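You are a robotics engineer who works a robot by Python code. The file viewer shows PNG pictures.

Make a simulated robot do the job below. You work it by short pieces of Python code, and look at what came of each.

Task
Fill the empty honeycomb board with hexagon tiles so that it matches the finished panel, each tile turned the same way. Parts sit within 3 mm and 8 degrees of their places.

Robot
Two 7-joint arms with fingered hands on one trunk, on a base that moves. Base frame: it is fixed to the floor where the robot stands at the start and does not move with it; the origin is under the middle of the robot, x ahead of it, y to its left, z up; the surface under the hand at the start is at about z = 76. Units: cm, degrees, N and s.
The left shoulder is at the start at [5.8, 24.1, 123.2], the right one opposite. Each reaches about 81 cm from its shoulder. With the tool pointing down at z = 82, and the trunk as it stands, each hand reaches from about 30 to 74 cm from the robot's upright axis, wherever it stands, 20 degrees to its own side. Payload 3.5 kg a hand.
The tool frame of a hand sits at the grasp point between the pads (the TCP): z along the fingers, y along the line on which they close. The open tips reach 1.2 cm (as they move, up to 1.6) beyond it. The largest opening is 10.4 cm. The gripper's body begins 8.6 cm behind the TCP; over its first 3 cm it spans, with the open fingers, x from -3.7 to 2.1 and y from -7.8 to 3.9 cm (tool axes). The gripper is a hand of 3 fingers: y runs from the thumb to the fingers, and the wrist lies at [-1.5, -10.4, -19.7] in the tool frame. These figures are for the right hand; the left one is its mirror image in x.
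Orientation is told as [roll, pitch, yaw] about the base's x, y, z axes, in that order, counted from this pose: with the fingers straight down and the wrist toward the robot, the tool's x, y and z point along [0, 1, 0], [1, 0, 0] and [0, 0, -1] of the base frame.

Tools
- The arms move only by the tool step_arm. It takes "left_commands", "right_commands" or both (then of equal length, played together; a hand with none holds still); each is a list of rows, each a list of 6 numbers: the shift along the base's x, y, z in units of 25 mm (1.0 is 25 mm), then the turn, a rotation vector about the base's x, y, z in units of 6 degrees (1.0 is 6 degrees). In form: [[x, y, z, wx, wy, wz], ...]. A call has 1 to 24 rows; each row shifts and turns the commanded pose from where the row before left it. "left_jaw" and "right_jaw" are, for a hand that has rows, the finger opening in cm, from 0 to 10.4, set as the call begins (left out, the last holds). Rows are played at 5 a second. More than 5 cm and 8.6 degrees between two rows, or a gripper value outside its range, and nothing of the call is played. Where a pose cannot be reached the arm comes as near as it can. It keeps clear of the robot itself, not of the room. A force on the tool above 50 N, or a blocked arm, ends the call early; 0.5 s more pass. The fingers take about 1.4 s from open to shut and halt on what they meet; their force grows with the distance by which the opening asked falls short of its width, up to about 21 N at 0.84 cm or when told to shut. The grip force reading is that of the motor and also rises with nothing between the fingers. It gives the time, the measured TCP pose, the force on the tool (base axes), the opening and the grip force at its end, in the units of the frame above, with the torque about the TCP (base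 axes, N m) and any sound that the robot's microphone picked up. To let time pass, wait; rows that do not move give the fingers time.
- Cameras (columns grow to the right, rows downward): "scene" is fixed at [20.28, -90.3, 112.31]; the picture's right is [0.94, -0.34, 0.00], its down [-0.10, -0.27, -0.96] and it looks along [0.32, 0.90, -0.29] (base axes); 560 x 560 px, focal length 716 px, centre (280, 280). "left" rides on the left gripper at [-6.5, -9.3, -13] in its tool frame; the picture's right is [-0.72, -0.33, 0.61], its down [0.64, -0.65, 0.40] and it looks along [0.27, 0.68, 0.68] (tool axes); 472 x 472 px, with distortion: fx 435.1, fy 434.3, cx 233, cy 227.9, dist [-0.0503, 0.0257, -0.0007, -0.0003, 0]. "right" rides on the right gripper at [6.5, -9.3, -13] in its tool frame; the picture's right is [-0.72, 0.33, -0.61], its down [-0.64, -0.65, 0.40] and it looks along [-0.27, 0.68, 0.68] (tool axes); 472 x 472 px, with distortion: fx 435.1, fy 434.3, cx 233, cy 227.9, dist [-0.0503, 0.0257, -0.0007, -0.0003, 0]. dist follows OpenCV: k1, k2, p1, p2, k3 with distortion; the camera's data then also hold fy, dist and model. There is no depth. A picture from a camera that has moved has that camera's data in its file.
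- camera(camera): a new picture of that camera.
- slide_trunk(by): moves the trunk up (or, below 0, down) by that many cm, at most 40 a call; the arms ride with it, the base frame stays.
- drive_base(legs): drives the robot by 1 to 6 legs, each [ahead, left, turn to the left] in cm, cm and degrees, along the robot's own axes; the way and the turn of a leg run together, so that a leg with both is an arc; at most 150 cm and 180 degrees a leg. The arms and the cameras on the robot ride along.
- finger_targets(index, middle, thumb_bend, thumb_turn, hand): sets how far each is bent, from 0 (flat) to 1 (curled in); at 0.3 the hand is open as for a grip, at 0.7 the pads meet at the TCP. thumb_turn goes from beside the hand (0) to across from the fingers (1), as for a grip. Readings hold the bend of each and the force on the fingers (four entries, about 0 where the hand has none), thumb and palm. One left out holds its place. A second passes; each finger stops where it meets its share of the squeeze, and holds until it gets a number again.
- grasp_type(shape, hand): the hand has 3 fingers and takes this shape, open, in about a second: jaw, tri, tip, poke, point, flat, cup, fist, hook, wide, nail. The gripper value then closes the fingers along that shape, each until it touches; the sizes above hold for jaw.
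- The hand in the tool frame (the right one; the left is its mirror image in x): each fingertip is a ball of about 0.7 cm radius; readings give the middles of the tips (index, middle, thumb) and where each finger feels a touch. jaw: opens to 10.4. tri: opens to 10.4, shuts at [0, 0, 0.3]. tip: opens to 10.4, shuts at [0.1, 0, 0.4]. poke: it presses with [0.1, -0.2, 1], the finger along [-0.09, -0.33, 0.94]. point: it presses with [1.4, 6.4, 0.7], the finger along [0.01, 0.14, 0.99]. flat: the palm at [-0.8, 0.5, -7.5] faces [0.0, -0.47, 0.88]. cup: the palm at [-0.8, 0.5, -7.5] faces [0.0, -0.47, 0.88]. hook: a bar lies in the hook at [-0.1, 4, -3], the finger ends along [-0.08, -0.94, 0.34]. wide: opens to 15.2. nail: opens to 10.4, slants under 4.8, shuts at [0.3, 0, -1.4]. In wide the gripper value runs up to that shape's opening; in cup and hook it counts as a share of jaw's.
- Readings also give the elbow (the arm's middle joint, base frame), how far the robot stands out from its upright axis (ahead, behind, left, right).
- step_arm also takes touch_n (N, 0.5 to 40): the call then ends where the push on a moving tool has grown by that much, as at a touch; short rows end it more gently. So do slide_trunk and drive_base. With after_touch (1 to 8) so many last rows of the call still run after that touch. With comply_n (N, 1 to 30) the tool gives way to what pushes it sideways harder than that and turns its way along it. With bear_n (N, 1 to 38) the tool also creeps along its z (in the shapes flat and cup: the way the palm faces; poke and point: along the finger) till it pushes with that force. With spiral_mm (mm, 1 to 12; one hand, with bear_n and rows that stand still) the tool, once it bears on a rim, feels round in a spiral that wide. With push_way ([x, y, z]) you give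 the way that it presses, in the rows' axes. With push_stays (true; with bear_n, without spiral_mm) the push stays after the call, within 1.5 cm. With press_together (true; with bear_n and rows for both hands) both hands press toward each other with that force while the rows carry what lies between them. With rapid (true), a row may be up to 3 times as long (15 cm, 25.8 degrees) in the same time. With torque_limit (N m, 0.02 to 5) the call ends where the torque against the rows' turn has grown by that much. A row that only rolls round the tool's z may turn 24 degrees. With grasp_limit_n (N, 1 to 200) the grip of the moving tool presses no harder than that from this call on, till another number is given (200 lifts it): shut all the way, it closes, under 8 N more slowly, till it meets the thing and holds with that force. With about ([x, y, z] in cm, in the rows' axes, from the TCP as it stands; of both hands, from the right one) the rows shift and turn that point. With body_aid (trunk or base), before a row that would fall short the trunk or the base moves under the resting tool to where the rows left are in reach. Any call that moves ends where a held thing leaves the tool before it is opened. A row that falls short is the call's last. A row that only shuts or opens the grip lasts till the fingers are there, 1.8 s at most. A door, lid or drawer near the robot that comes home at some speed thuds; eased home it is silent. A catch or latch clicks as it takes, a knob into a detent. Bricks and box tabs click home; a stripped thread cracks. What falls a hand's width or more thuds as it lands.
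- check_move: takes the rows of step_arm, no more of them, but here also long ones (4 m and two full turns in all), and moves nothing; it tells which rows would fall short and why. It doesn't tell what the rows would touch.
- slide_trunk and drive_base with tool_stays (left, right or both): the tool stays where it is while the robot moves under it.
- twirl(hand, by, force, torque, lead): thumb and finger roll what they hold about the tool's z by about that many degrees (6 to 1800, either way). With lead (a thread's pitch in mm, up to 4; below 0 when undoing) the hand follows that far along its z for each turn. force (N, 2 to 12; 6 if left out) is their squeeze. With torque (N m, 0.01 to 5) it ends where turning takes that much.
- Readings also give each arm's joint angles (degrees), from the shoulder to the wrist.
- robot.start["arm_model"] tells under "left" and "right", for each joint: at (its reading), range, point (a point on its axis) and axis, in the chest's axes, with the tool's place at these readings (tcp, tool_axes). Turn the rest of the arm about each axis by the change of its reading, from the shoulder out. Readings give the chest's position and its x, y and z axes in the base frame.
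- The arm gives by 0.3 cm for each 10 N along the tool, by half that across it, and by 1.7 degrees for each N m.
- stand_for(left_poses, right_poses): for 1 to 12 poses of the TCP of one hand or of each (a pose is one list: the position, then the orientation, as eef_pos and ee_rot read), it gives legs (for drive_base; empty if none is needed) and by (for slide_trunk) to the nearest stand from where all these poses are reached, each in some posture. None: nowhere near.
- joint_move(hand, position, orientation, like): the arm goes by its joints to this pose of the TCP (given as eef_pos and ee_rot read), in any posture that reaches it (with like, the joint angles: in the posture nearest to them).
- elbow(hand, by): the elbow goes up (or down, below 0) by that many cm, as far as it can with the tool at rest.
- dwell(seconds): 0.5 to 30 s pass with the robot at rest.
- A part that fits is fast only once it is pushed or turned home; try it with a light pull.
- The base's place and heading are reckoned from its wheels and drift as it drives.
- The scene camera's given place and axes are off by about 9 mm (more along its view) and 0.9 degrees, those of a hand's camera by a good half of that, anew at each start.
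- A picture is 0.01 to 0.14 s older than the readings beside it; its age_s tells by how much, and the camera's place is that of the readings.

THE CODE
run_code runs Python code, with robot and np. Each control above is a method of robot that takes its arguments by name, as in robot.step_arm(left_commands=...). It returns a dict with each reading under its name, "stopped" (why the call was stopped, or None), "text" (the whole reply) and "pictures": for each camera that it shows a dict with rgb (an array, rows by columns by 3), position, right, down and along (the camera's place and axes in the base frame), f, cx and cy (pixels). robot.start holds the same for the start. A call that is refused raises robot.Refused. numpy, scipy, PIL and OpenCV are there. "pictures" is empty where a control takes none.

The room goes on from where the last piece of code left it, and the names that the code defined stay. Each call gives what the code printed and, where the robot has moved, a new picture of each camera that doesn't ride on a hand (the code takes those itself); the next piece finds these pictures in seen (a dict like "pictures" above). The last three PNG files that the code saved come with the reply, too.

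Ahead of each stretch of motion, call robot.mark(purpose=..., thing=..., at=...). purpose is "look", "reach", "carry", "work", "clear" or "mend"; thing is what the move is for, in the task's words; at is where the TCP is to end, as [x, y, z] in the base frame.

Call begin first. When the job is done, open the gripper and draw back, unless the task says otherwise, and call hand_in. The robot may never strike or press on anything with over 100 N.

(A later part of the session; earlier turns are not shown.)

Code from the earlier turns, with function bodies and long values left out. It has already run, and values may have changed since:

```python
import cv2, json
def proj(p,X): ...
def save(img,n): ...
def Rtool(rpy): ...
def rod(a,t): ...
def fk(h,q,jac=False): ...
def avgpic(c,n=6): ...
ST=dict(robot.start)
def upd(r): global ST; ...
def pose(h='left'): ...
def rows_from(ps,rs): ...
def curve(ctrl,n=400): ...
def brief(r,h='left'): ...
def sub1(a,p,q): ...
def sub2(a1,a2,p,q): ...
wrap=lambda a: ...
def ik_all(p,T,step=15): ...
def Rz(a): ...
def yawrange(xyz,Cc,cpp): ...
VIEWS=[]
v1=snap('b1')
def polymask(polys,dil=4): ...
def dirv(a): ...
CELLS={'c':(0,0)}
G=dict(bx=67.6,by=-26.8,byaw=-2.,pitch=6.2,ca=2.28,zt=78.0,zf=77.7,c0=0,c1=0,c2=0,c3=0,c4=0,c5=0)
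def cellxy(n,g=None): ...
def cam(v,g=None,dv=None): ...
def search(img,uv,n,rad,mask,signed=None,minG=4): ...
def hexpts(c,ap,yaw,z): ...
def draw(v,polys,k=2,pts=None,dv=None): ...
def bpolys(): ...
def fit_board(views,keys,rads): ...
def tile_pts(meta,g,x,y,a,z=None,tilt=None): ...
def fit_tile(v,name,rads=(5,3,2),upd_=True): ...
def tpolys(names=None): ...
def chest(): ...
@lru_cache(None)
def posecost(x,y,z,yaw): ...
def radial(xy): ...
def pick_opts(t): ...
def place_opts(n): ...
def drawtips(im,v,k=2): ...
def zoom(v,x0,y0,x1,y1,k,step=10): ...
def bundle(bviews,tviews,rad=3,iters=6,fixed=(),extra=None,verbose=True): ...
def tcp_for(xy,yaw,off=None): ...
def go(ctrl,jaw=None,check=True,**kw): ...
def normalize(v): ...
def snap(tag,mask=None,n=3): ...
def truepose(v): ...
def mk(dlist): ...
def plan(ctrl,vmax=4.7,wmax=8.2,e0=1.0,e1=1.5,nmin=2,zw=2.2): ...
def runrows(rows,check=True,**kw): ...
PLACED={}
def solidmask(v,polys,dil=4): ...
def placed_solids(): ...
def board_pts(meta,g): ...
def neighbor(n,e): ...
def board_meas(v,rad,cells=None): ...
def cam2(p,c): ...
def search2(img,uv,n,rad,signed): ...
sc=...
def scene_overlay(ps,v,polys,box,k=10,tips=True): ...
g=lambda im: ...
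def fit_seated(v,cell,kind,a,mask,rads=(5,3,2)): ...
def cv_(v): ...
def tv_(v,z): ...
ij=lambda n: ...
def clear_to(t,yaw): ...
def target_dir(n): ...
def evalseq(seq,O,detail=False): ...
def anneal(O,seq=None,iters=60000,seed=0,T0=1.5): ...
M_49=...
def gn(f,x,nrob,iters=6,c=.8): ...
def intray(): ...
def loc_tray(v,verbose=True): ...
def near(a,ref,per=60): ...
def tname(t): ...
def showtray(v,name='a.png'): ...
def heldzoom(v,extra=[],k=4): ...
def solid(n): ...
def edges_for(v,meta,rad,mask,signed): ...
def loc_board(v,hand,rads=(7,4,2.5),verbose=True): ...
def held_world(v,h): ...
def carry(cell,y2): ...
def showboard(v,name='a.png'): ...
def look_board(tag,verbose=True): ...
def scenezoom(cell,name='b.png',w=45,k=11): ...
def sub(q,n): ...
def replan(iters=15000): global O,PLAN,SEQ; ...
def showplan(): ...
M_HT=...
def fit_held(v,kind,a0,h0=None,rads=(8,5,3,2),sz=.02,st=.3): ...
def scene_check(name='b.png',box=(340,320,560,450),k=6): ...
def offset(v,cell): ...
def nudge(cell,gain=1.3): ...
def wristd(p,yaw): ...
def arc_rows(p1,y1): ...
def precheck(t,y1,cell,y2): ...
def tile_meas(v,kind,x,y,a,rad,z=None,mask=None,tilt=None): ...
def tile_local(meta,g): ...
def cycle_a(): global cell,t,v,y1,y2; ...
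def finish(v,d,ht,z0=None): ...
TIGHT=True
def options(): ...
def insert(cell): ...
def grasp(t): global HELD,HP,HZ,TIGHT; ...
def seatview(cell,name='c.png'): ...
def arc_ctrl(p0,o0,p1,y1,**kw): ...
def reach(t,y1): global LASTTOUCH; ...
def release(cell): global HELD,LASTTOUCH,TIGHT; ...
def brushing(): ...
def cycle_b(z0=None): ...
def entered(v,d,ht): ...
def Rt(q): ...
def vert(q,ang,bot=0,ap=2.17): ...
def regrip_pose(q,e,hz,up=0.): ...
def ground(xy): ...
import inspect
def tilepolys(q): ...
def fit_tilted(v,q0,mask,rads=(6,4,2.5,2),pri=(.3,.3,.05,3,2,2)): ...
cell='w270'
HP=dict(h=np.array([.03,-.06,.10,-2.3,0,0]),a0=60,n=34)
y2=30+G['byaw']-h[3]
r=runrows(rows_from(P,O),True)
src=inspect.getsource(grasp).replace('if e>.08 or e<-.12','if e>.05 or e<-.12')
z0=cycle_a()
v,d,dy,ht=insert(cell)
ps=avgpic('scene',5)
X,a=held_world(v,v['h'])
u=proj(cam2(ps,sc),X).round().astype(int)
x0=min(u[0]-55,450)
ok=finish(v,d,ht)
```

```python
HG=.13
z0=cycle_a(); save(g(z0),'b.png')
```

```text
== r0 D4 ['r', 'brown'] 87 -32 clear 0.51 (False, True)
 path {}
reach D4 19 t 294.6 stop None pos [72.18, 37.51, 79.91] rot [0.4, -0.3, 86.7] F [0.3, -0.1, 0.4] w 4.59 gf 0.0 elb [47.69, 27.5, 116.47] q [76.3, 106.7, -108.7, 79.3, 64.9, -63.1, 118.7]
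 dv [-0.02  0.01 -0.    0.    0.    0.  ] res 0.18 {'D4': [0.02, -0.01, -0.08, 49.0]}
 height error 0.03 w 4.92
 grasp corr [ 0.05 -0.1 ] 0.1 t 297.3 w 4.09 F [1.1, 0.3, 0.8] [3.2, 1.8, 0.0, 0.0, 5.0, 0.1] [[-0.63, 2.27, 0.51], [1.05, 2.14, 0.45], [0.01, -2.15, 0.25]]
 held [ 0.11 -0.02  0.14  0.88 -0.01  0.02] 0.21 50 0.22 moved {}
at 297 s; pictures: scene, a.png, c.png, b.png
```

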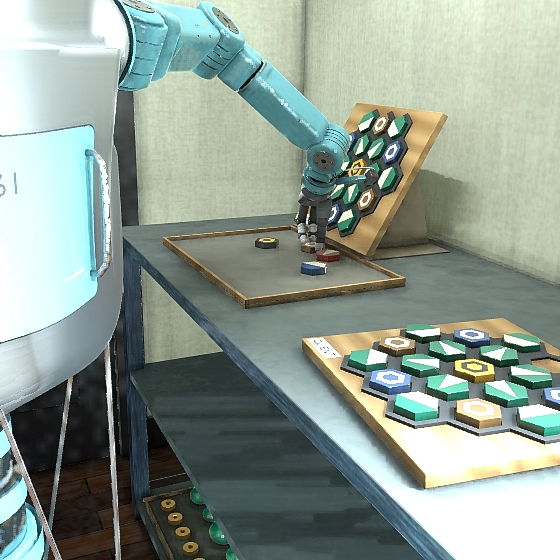

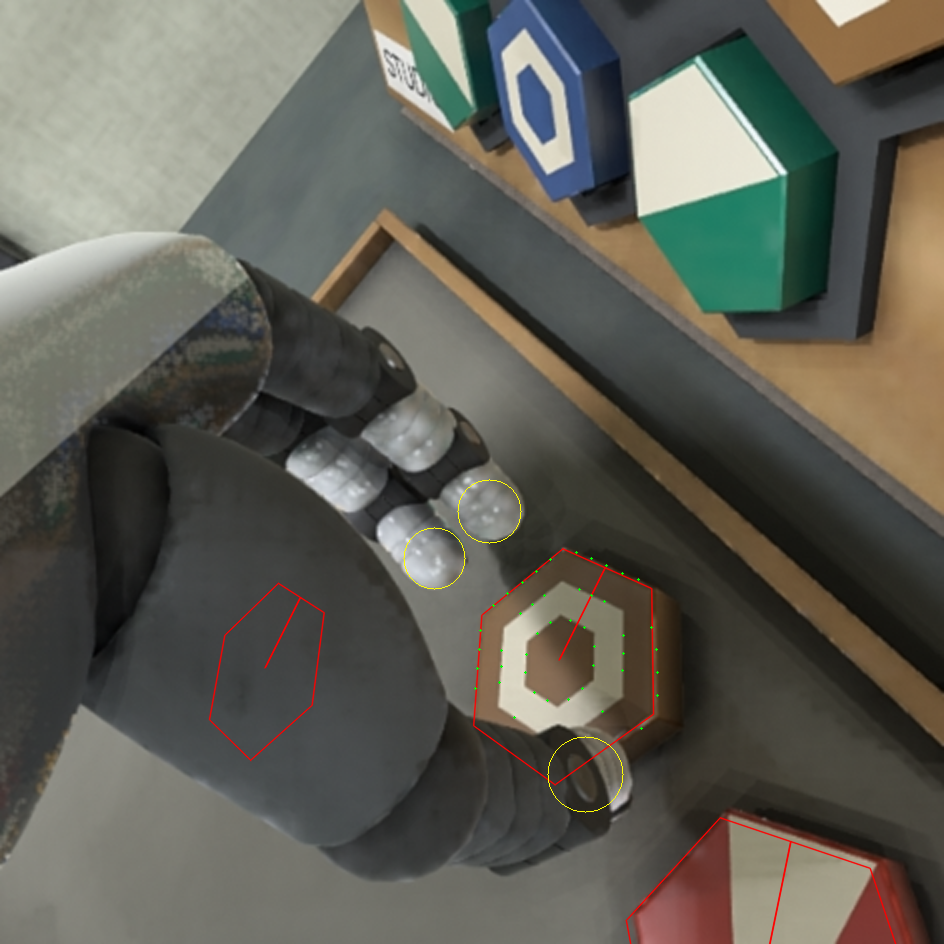

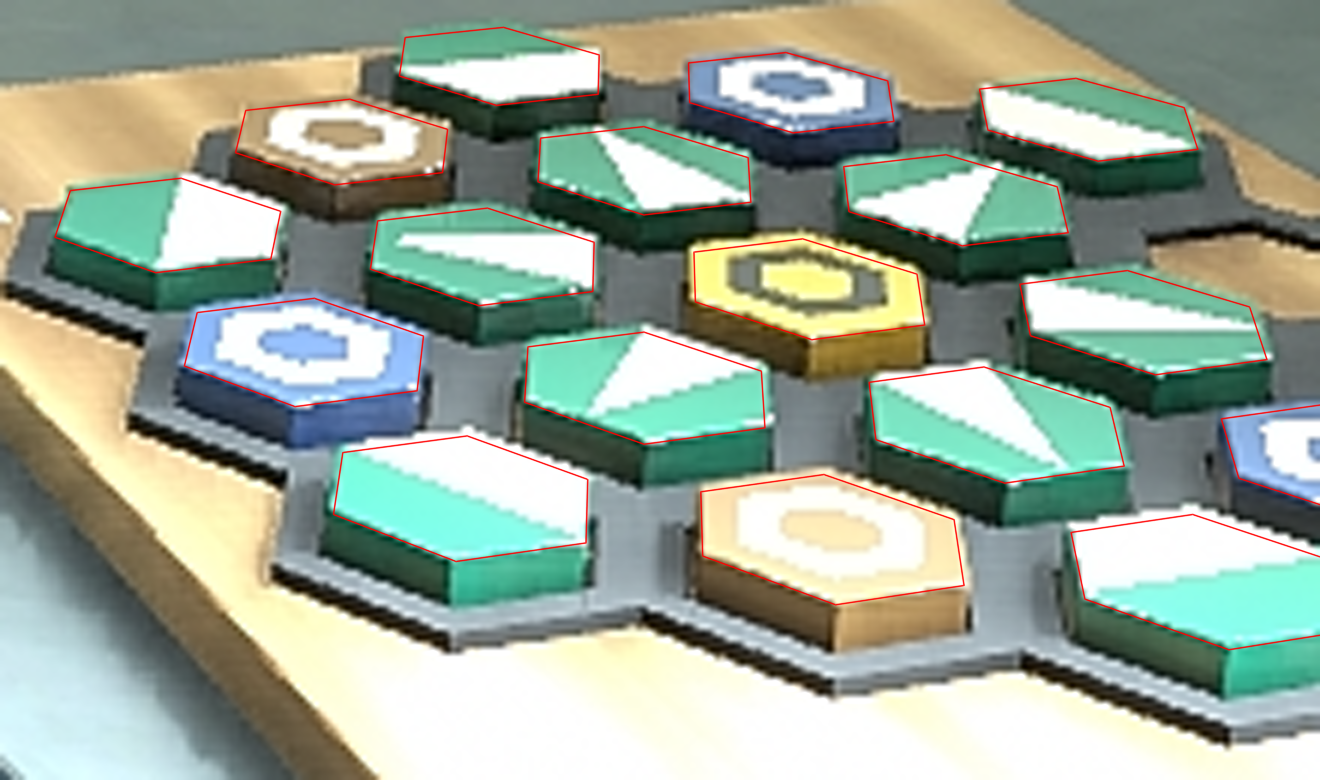

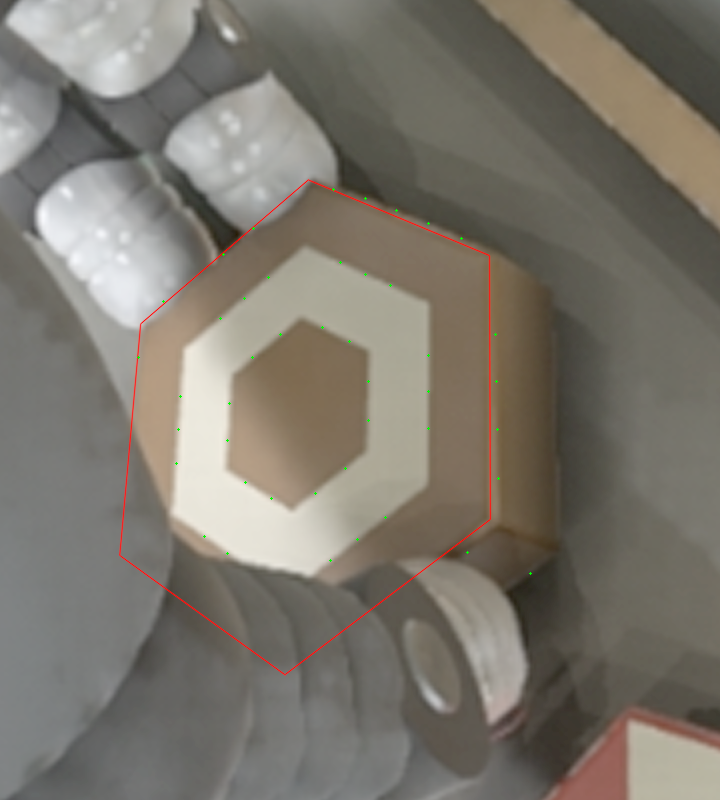

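```python
v=carry(cell,y2); print(ST['left_touch'],ST['left_finger forces']); print(offset(v,cell))
save(g(draw(v,bpolys()+v['held']['poly'][:1],k=2,dv=v['dv'],pts=v['bm'][1])),'a.png')
ps=avgpic('scene',5); X,a=held_world(v,v['h']); u=proj(cam2(ps,sc),X).round().astype(int); x0=min(u[0]-55,450)
save(scene_overlay(ps,v,[hexpts(cellxy(cell),G['ca'],G['byaw'],G['zt']),hexpts(X[:2],2.17,a+30,X[2])],(x0,u[1]-35,x0+110,u[1]+35),10,False),'c.png')
```

```text
carry r0 19 t 301.4 stop None pos [78.28, -26.35, 80.4] rot [0.1, 0.1, -32.3] F [1.1, -0.3, 0.9] w 4.03 gf 6.2 elb [61.16, 5.86, 108.03] q [80.6, 54.8, -88.4, 86.9, 47.1, -51.4, 59.1]
 dv [ 0.07  0.01 -0.01  0.02 -0.01  0.03] sd [0.044 0.031 0.055] n 25 8 res 0.21
 in hand [ 0.09 -0.13  0.14  1.93 -0.08  0.04] 48 0.29 True
[[-0.66, 2.27, 0.44], [1.06, 2.26, 0.41], [-0.03, -2.18, 0.43]] [3.1, 2.1, 0.0, 0.0, 5.2, 0.0]
(array([ 0.05400733, -0.19608354]), np.float64(-1.1595318573735085), np.float64(0.991139995388508))
at 301 s; pictures: scene, a.png, c.png
```

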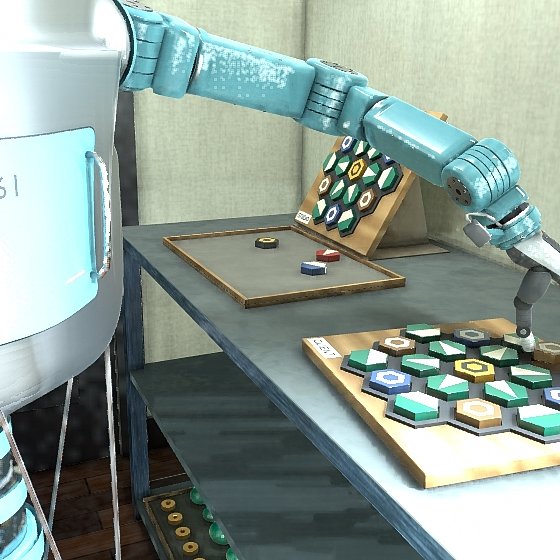

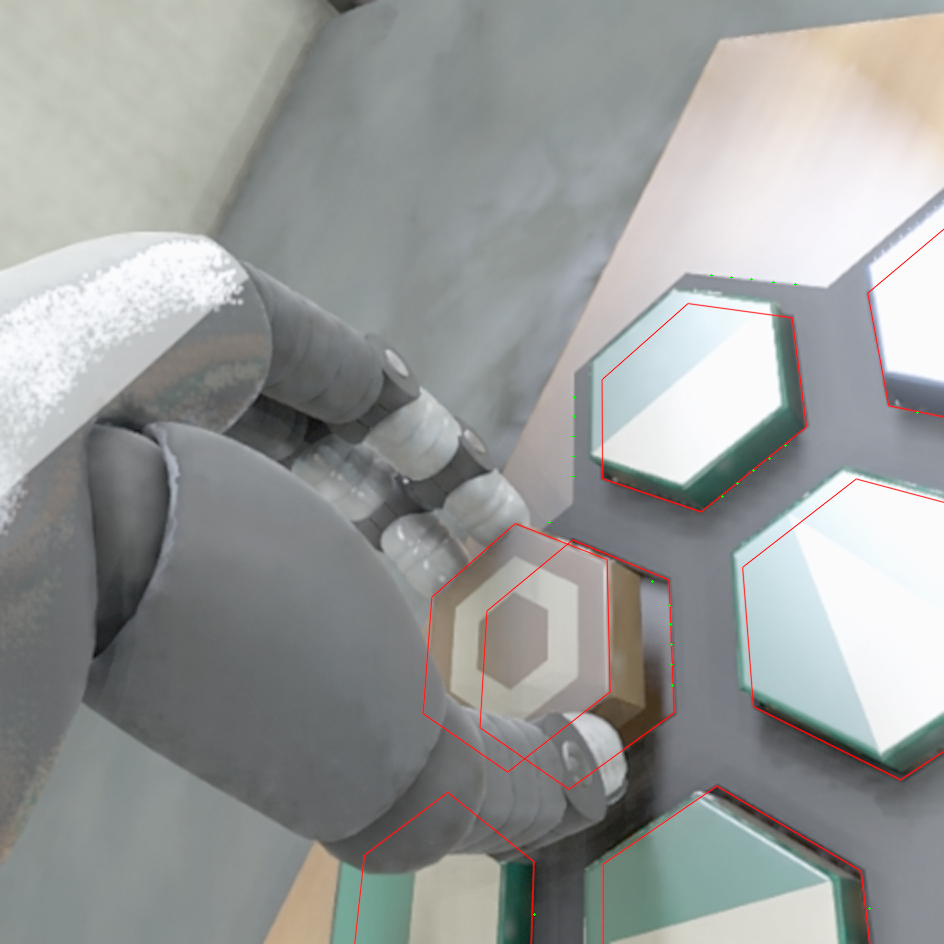

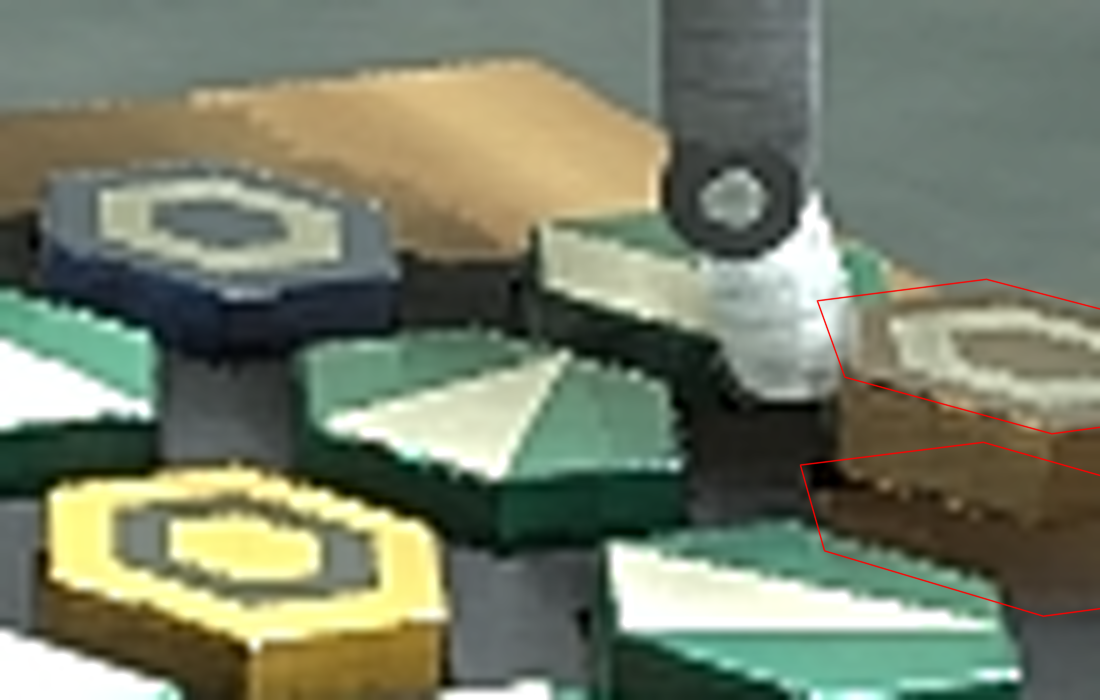

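```python
v=VIEWS[-1]; tp,to=truepose(v); T=Rtool(to); X,a=held_world(v,v['h'])
def fit_tilted(v,q0,mask,kind='w',rads=(6,4,2.5,2),pri=(.3,.3,.05,3,2,2)):
    qq=np.array(q0,float)
    for rad in rads:
        m=tile_meas(v,kind,qq[0],qq[1],qq[3],rad,qq[2],mask=mask,tilt=qq[4:])
        f=lambda x:np.r_[((proj(cam(v,dv=v['dv']),tile_pts(m[0],G,x[0],x[1],x[3],x[2],x[4:]))-m[1])*m[2]).sum(1),(x-q0)/pri]
        qq,r_,sd=gn(f,qq,len(m[0]),c=max(.8,rad/3))
    print(qq.round(2),sd.round(2),len(m[0]),np.median(np.abs(r_[:len(m[0])])).round(2)); return qq,m
for pri in [(.3,.3,.02,3,.3,.3),(.3,.3,.05,3,1.5,1.5),(.3,.3,.2,3,3,3)]:
    q6,m=fit_tilted(v,np.r_[X,a,0,0],M_HT,'r',rads=(3,2.5,2),pri=pri)
    bot=q6[:3]+Rt(q6)@[0,0,-1.22]
    print(' in tool',(T.T@(q6[:3]-tp)).round(2),'bottom centre',bot.round(2),'to cell',(cellxy(cell)-bot[:2]).round(2))
vg=[w for w in VIEWS if w['tag']=='gD4'][-1]
k=5; A=g(cv2.resize(vg['rgb'][245:395,195:335],None,fx=k,fy=k,interpolation=cv2.INTER_CUBIC)); B=g(cv2.resize(v['rgb'][245:395,195:335],None,fx=k,fy=k,interpolation=cv2.INTER_CUBIC))
save(np.hstack([A,B]),'a.png')
save(scene_overlay(ps,v,tilepolys(q6),(500,325,560,375),18,True),'c.png')
```

```text
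[ 78.27 -26.18  80.31 -90.42  -0.06   0.12] [0.02 0.01 0.02 0.98 0.29 0.27] 48 0.28
 in tool [ 0.09 -0.12  0.15] bottom centre [ 78.26 -26.18  79.09] to cell [ 0.12 -0.17]
[ 78.28 -26.18  80.29 -90.7   -1.16   0.95] [0.03 0.01 0.04 0.92 0.82 0.56] 53 0.26
 in tool [ 0.1  -0.11  0.16] bottom centre [ 78.26 -26.21  79.07] to cell [ 0.12 -0.14]
[ 78.3  -26.18  80.26 -90.92  -1.66   0.88] [0.06 0.01 0.08 0.92 0.92 0.71] 53 0.26
 in tool [ 0.12 -0.09  0.19] bottom centre [ 78.29 -26.21  79.04] to cell [ 0.1  -0.14]
at 301 s; pictures: a.png, c.png
```

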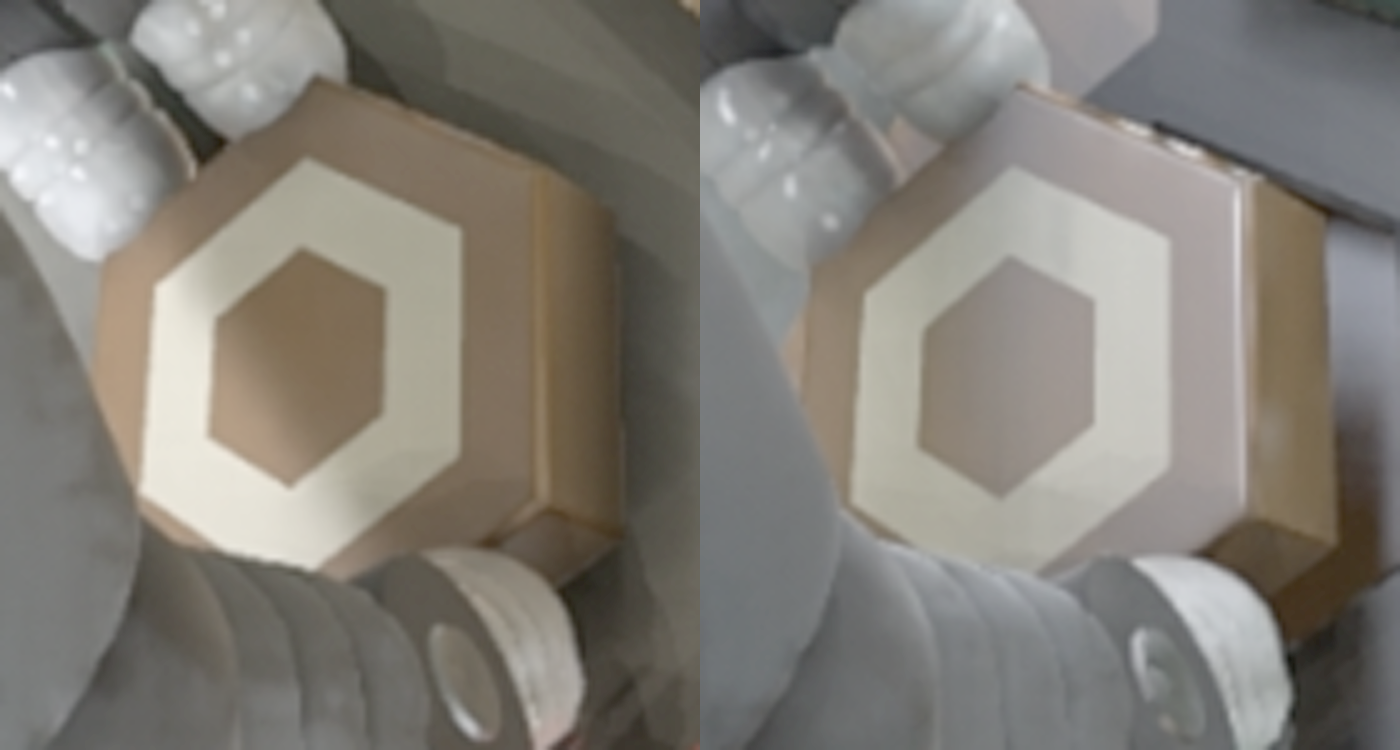

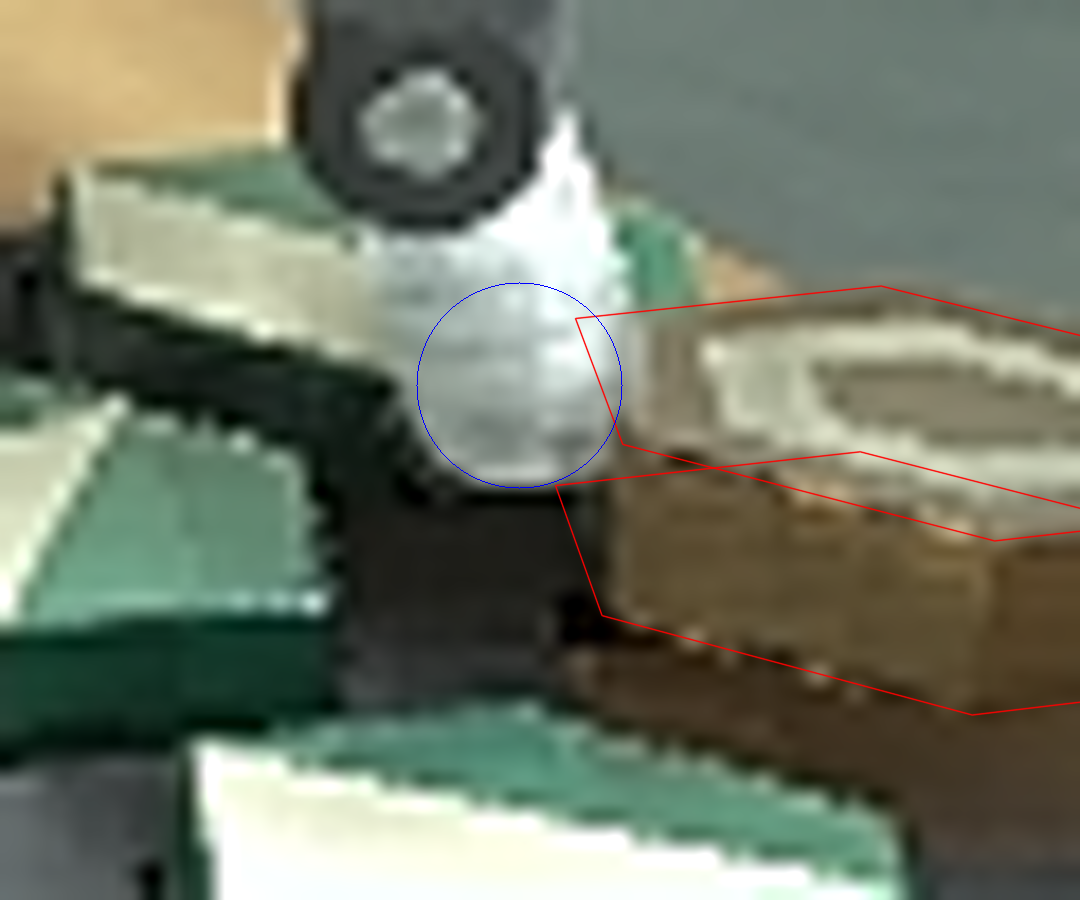

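```python
HZ=.17; HP['h']=np.array([.10,-.10,.17,1.6,0,0]); v['h']=HP['h']; print(offset(v,cell))
v,d,dy,ht=insert(cell)
print(entered(v,d,ht)); save(g(heldzoom(v,bpolys(),4)),'a.png')
ps=avgpic('scene',5); X,a=held_world(v,v['h'])
save(scene_overlay(ps,v,[hexpts(cellxy(cell),G['ca'],G['byaw'],G['zt']),hexpts(cellxy(cell),2.15,G['byaw'],X[2])],(500,330,560,380),16,False),'c.png')
```

```text
(array([ 0.0250795 , -0.18999379]), np.float64(-0.8304647138311623), np.float64(0.9596870582672494))
 insert corr [ 0.03 -0.19] -0.8 t 303.4 stopped in row 7  F [1.0, 0.0, 0.5] [3.2, 2.1, 0.0, 0.0, 5.8, 0.0] [[-0.63, 2.23, 0.39], [1.09, 2.15, 0.47], [-0.07, -2.39, 0.42]]
 dv [ 0.1  -0.08  0.03 -0.01  0.02  0.02] sd [0.051 0.034 0.053] n 20 10 res 0.13
 in hand [ 0.1  -0.09  0.17  0.89 -0.06  0.  ] 50 0.27 True
 left over [ 0.08 -0.09] 0.4 underside over rim -0.11 tcp over rim 1.28
True
at 303 s; pictures: scene, a.png, c.png
```

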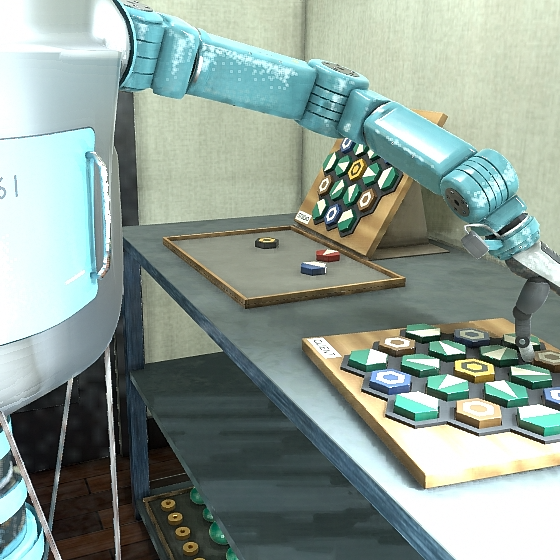

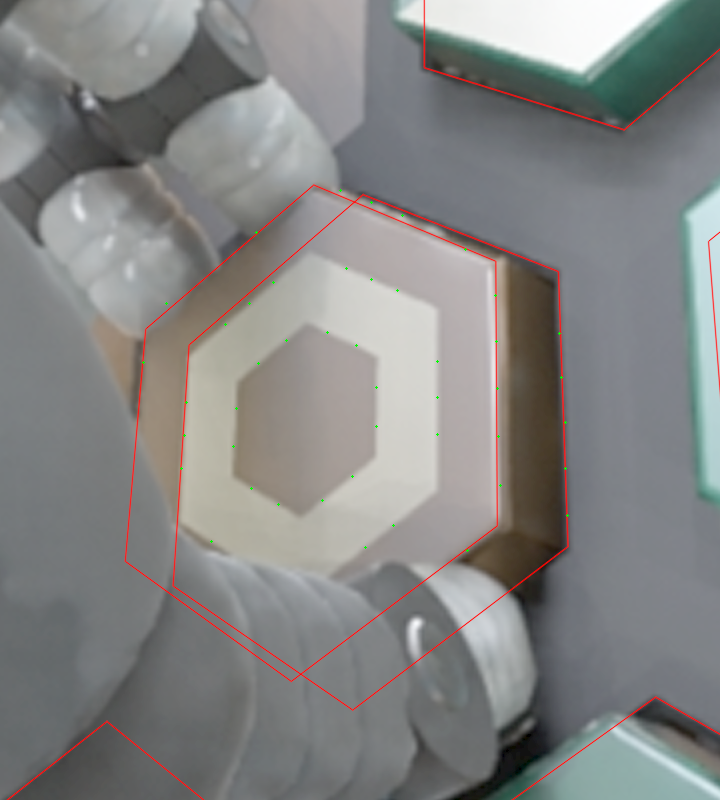

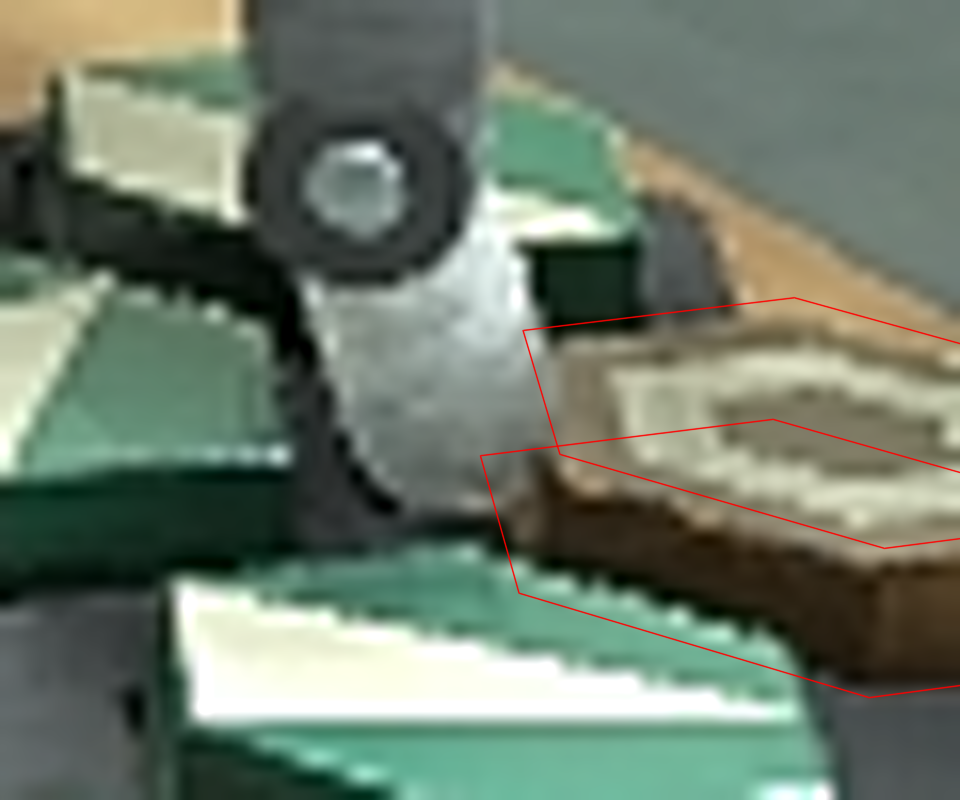

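```python
ok=finish(v,d,ht); print(ok,TIGHT,len(PLACED))
ps=avgpic('scene',5)
save(scene_overlay(ps,None,[hexpts(cellxy(n),2.15,G['byaw'],G['zf']+G['th']) for n in PLACED],(490,330,560,385),15,False),'c.png')
```

```text
open t 304.6 w 4.51 F [0.8, 0.0, -0.1] [0.0, 0.3, 0.0, 0.1, 0.5, 0.0] [None, None, [-0.35, -3.46, 1.17]] seated [-0.13  0.06 -0.2   0.23 -0.86  0.79 42.  ]
True True 19
at 305 s; pictures: scene, b.png, c.png
```

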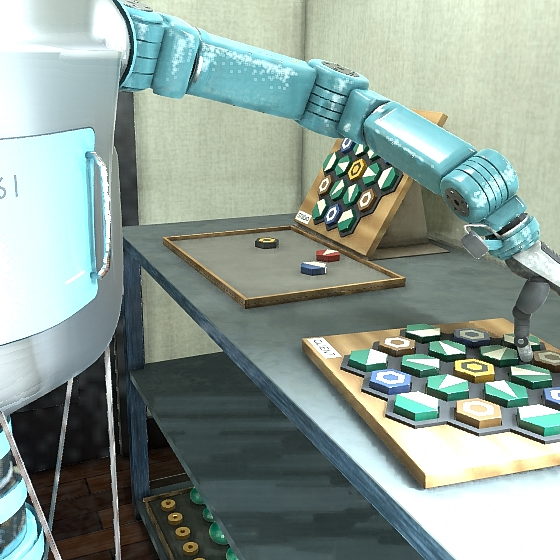

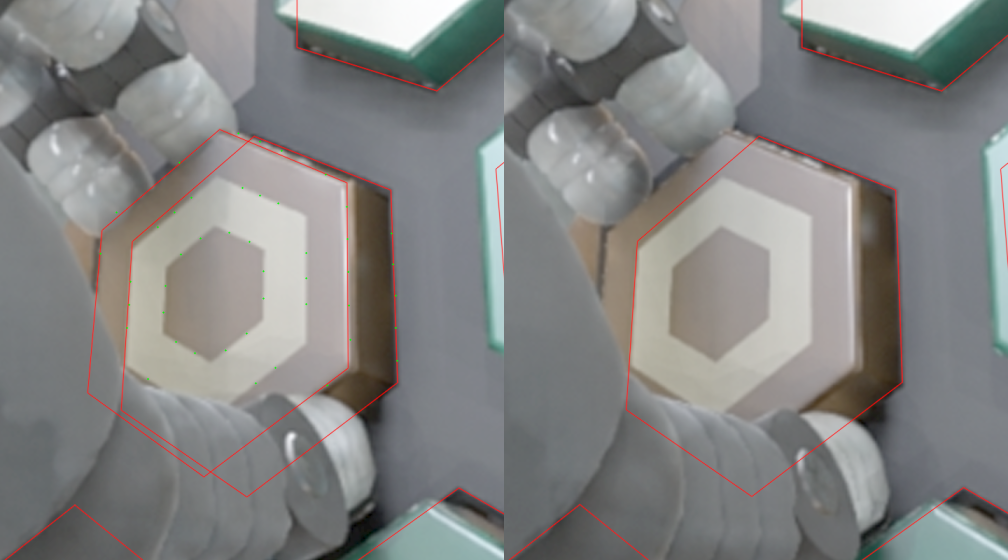

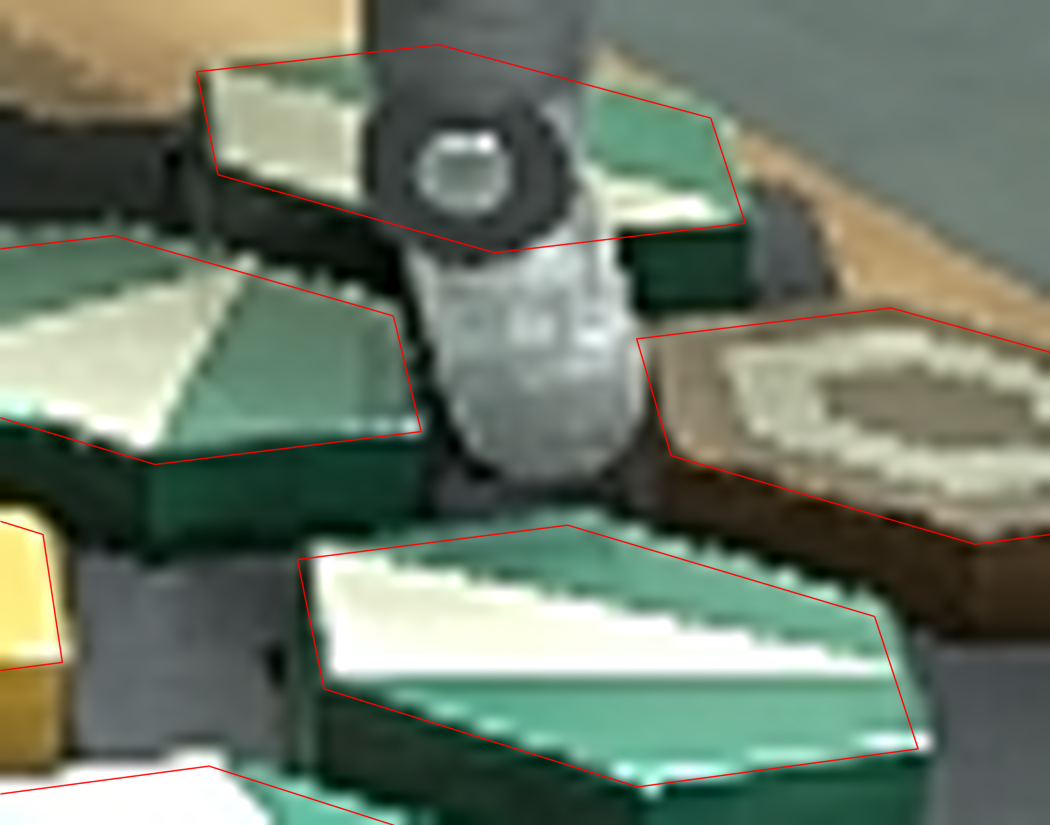

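```python
v=VIEWS[-1]; tp,to=truepose(v); print(tp,to)
p0=cam(v,dv=v['dv']); T0=Rtool(to)
def cam_at(pos,rpy):
    T=Rtool(rpy); Rr=T@T0.T; p=dict(p0); p.update(position=np.array(pos)+Rr@(p0['position']-tp),right=Rr@p0['right'],down=Rr@p0['down'],along=Rr@p0['along']); return p
allp=np.concatenate([hexpts(cellxy(n),2.3,G['byaw'],79.) for n in CELLS])
dist=cv2.distanceTransform((~M_49).astype(np.uint8),cv2.DIST_L2,3)
res=[]
for yaw in(-32,-20,-10,0):
  for x in range(48,70,2):
    for y in range(-28,0,2):
      for z in(94,97,100,103):
        uv=proj(cam_at([x,y,z],[0,0,yaw]),allp); m=min(uv.min(),471-uv.max())
        if m<3: continue
        ui=uv.round().astype(int); hid=(dist[ui[:,1],ui[:,0]]<1).sum()
        res.append((hid,z,x,y,yaw,round(m)))
res.sort(); print(res[:25])
```

```text
[ 78.25195474 -26.41276516  79.40755925] [  0.03981256   0.00484726 -33.10878208]
[(np.int64(2), 100, 48, -6, -32, 6), (np.int64(6), 97, 48, -6, -32, 5), (np.int64(6), 103, 48, -8, -32, 5), (np.int64(8), 100, 48, -8, -32, 13), (np.int64(8), 103, 48, -10, -32, 13), (np.int64(10), 97, 48, -8, -32, 20), (np.int64(10), 103, 48, -18, -20, 5), (np.int64(11), 97, 50, -10, -32, 7), (np.int64(12), 100, 48, -10, -32, 21), (np.int64(12), 103, 48, -12, -32, 21), (np.int64(12), 103, 50, -14, -32, 6), (np.int64(13), 100, 50, -12, -32, 6), (np.int64(14), 94, 48, -14, -20, 4), (np.int64(14), 103, 48, -26, 0, 10), (np.int64(15), 103, 50, -16, -32, 14), (np.int64(16), 103, 48, -20, -20, 18), (np.int64(17), 94, 48, -10, -32, 15), (np.int64(17), 94, 50, -10, -32, 12), (np.int64(17), 97, 48, -16, -20, 9), (np.int64(17), 97, 48, -10, -32, 31), (np.int64(17), 97, 50, -12, -32, 15), (np.int64(17), 100, 48, -22, -10, 9), (np.int64(17), 100, 48, -18, -20, 14), (np.int64(17), 100, 48, -12, -32, 30), (np.int64(18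), 97, 48, -24, 0, 6)]
at 305 s; pictures: none, as the robot has not moved
```

```python
end=np.array([56.,-10.,96.]); oe=np.array([0,0,-30.])
for n in('h330','r300','r0','h270','h30','w330'):
    uv=proj(cam_at(end,oe),hexpts(cellxy(n),2.3,G['byaw'],79.)); print(n,uv.min(0).round(),uv.max(0).round())
r1=mk([[0,0,.5],[0,0,1.1],[0,0,1.4]])
p1=tp+[0,0,3.]
rows,qq_=plan([np.r_[p1,to],np.r_[p1+[-1,1,7],to],np.r_[end,oe]])
tx=robot.check_move(left_commands=r1+rows)['text']; print(len(rows),tx[:300])
assert tx.startswith('every row')
robot.mark(purpose='clear',thing='honeycomb board',at=[float(x) for x in end])
r=runrows(r1,False); brief(r)
v1=snap('f1',M_49)
r=runrows(rows,False,left_jaw=10.4); brief(r)
vf=snap('f2',None,5)
scene_check('c.png')
save(g(draw(vf,[],k=2)),'a.png'); save(g(draw(v1,[],k=2)),'b.png')
```

```text
h330 [282.  70.] [320. 107.]
r300 [334.  45.] [378.  84.]
r0 [256. 117.] [293. 157.]
h270 [393.  15.] [447.  57.]
h30 [228. 166.] [265. 209.]
w330 [306.  96.] [349. 138.]
11 left hand would fall short: row 12, 13, 14 (row 12: joint 4 at its end (1 is at the shoulder); short by 3.8 cm and 0.0 degrees; the last pose is in reach with the trunk moved by 15.0 cm; with body_aid the robot looks for a place from which the rows are in reach)
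left fingertips at the last pose, as 
Traceback (most recent call last):
  File "code104", line 9, in <module>
    assert tx.startswith('every row')
           ~~~~~~~~~~~~~^^^^^^^^^^^^^
AssertionError
at 305 s; pictures: scene
```

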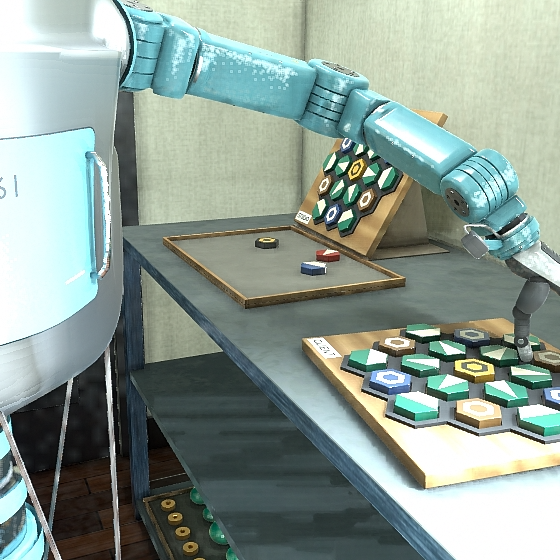

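```python
for end,yaw in(([62,-14,95],-30),([63,-12,96],-32),([62,-16,97],-25),([60,-18,96],-15),([65,-10,97],-35)):
    end=np.array(end,float); oe=np.array([0,0,yaw],float)
    rows,qq_=plan([np.r_[p1,to],np.r_[p1+[-1,1,7],to],np.r_[end,oe]])
    tx=robot.check_move(left_commands=r1+rows)['text']
    vis=[n for n in CELLS if (lambda uv: uv.min()>0 and uv.max()<471 and (dist[uv[:,1].astype(int),uv[:,0].astype(int)]>0).all())(proj(cam_at(end,oe),hexpts(cellxy(n),2.2,G['byaw'],79.)))]
    print(end,yaw,len(rows),tx[:110].replace('\n',' '),vis)
```

```text
[ 62. -14.  95.] -30 10 every row is in reach left fingertips at the last pose, as now bent (base frame): [[64.3, -16.1, 94.6], [65.2, ['c', 'w30', 'w90', 'w270', 'w330', 'h330', 'r0', 'r60', 'r120', 'r300']
[ 63. -12.  96.] -32 10 every row is in reach left fingertips at the last pose, as now bent (base frame): [[65.2, -14.2, 95.6], [66.2, ['c', 'w30', 'h30', 'w90', 'h90', 'w330', 'h330', 'r0', 'r60', 'r300']
[ 62. -16.  97.] -25 10 every row is in reach left fingertips at the last pose, as now bent (base frame): [[64.5, -17.8, 96.6], [65.2, ['c', 'w30', 'w90', 'w330', 'h330', 'r0', 'r60', 'r120', 'r300']
[ 60. -18.  96.] -15 10 every row is in reach left fingertips at the last pose, as now bent (base frame): [[62.7, -19.4, 95.6], [63.2, ['c', 'w30', 'w90', 'w150', 'w330', 'h330', 'r0', 'r120', 'r300']
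[ 65. -10.  97.] -35 11 every row is in reach left fingertips at the last pose, as now bent (base frame): [[67.1, -12.3, 96.6], [68.1, ['w30', 'h30', 'w90', 'h90', 'w330', 'h330', 'r0', 'r60', 'r300']
at 305 s; pictures: scene
```

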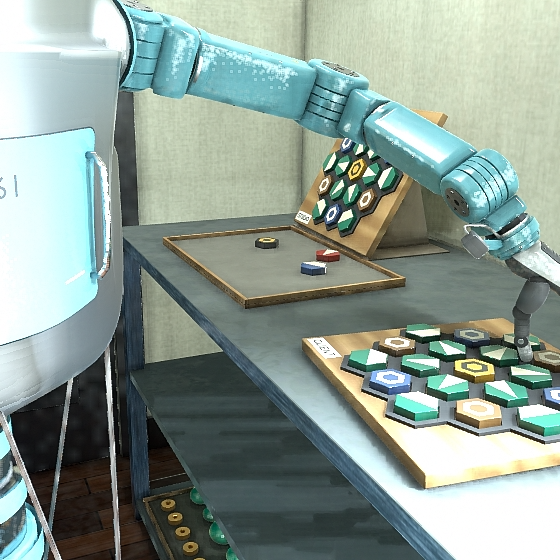

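```python
end=np.array([62.,-14.,95.]); oe=np.array([0,0,-31.])
rows,qq_=plan([np.r_[p1,to],np.r_[p1+[-1,1,7],to],np.r_[end,oe]])
tx=robot.check_move(left_commands=r1+rows)['text']; assert tx.startswith('every row'),tx
robot.mark(purpose='clear',thing='honeycomb board',at=[float(x) for x in end])
r=runrows(r1,False); brief(r); assert not r['stopped']
v1=snap('f1',M_49)
r=runrows(rows,False,left_jaw=10.4); brief(r)
vf=snap('f2',None,5)
scene_check('c.png')
save(g(draw(vf,[],k=2)),'a.png'); save(g(draw(v1,[],k=2)),'b.png')
```

```text
t 305.5 stop None pos [78.28, -26.31, 82.39] rot [0.1, -0.1, -33.2] F [0.0, 0.1, 1.1] w 4.59 gf 0.2 elb [61.59, 5.98, 108.82] q [83.4, 55.8, -89.3, 88.6, 49.0, -52.6, 57.8]
t 307.8 stop None pos [61.9, -14.04, 95.07] rot [0.0, -0.6, -31.2] F [-0.2, -0.8, -0.5] w 10.01 gf 0.0 elb [55.75, 20.44, 114.22] q [89.6, 87.0, -78.7, 144.2, 54.7, -78.0, 72.6]
at 308 s; pictures: scene, c.png, a.png, b.png
```

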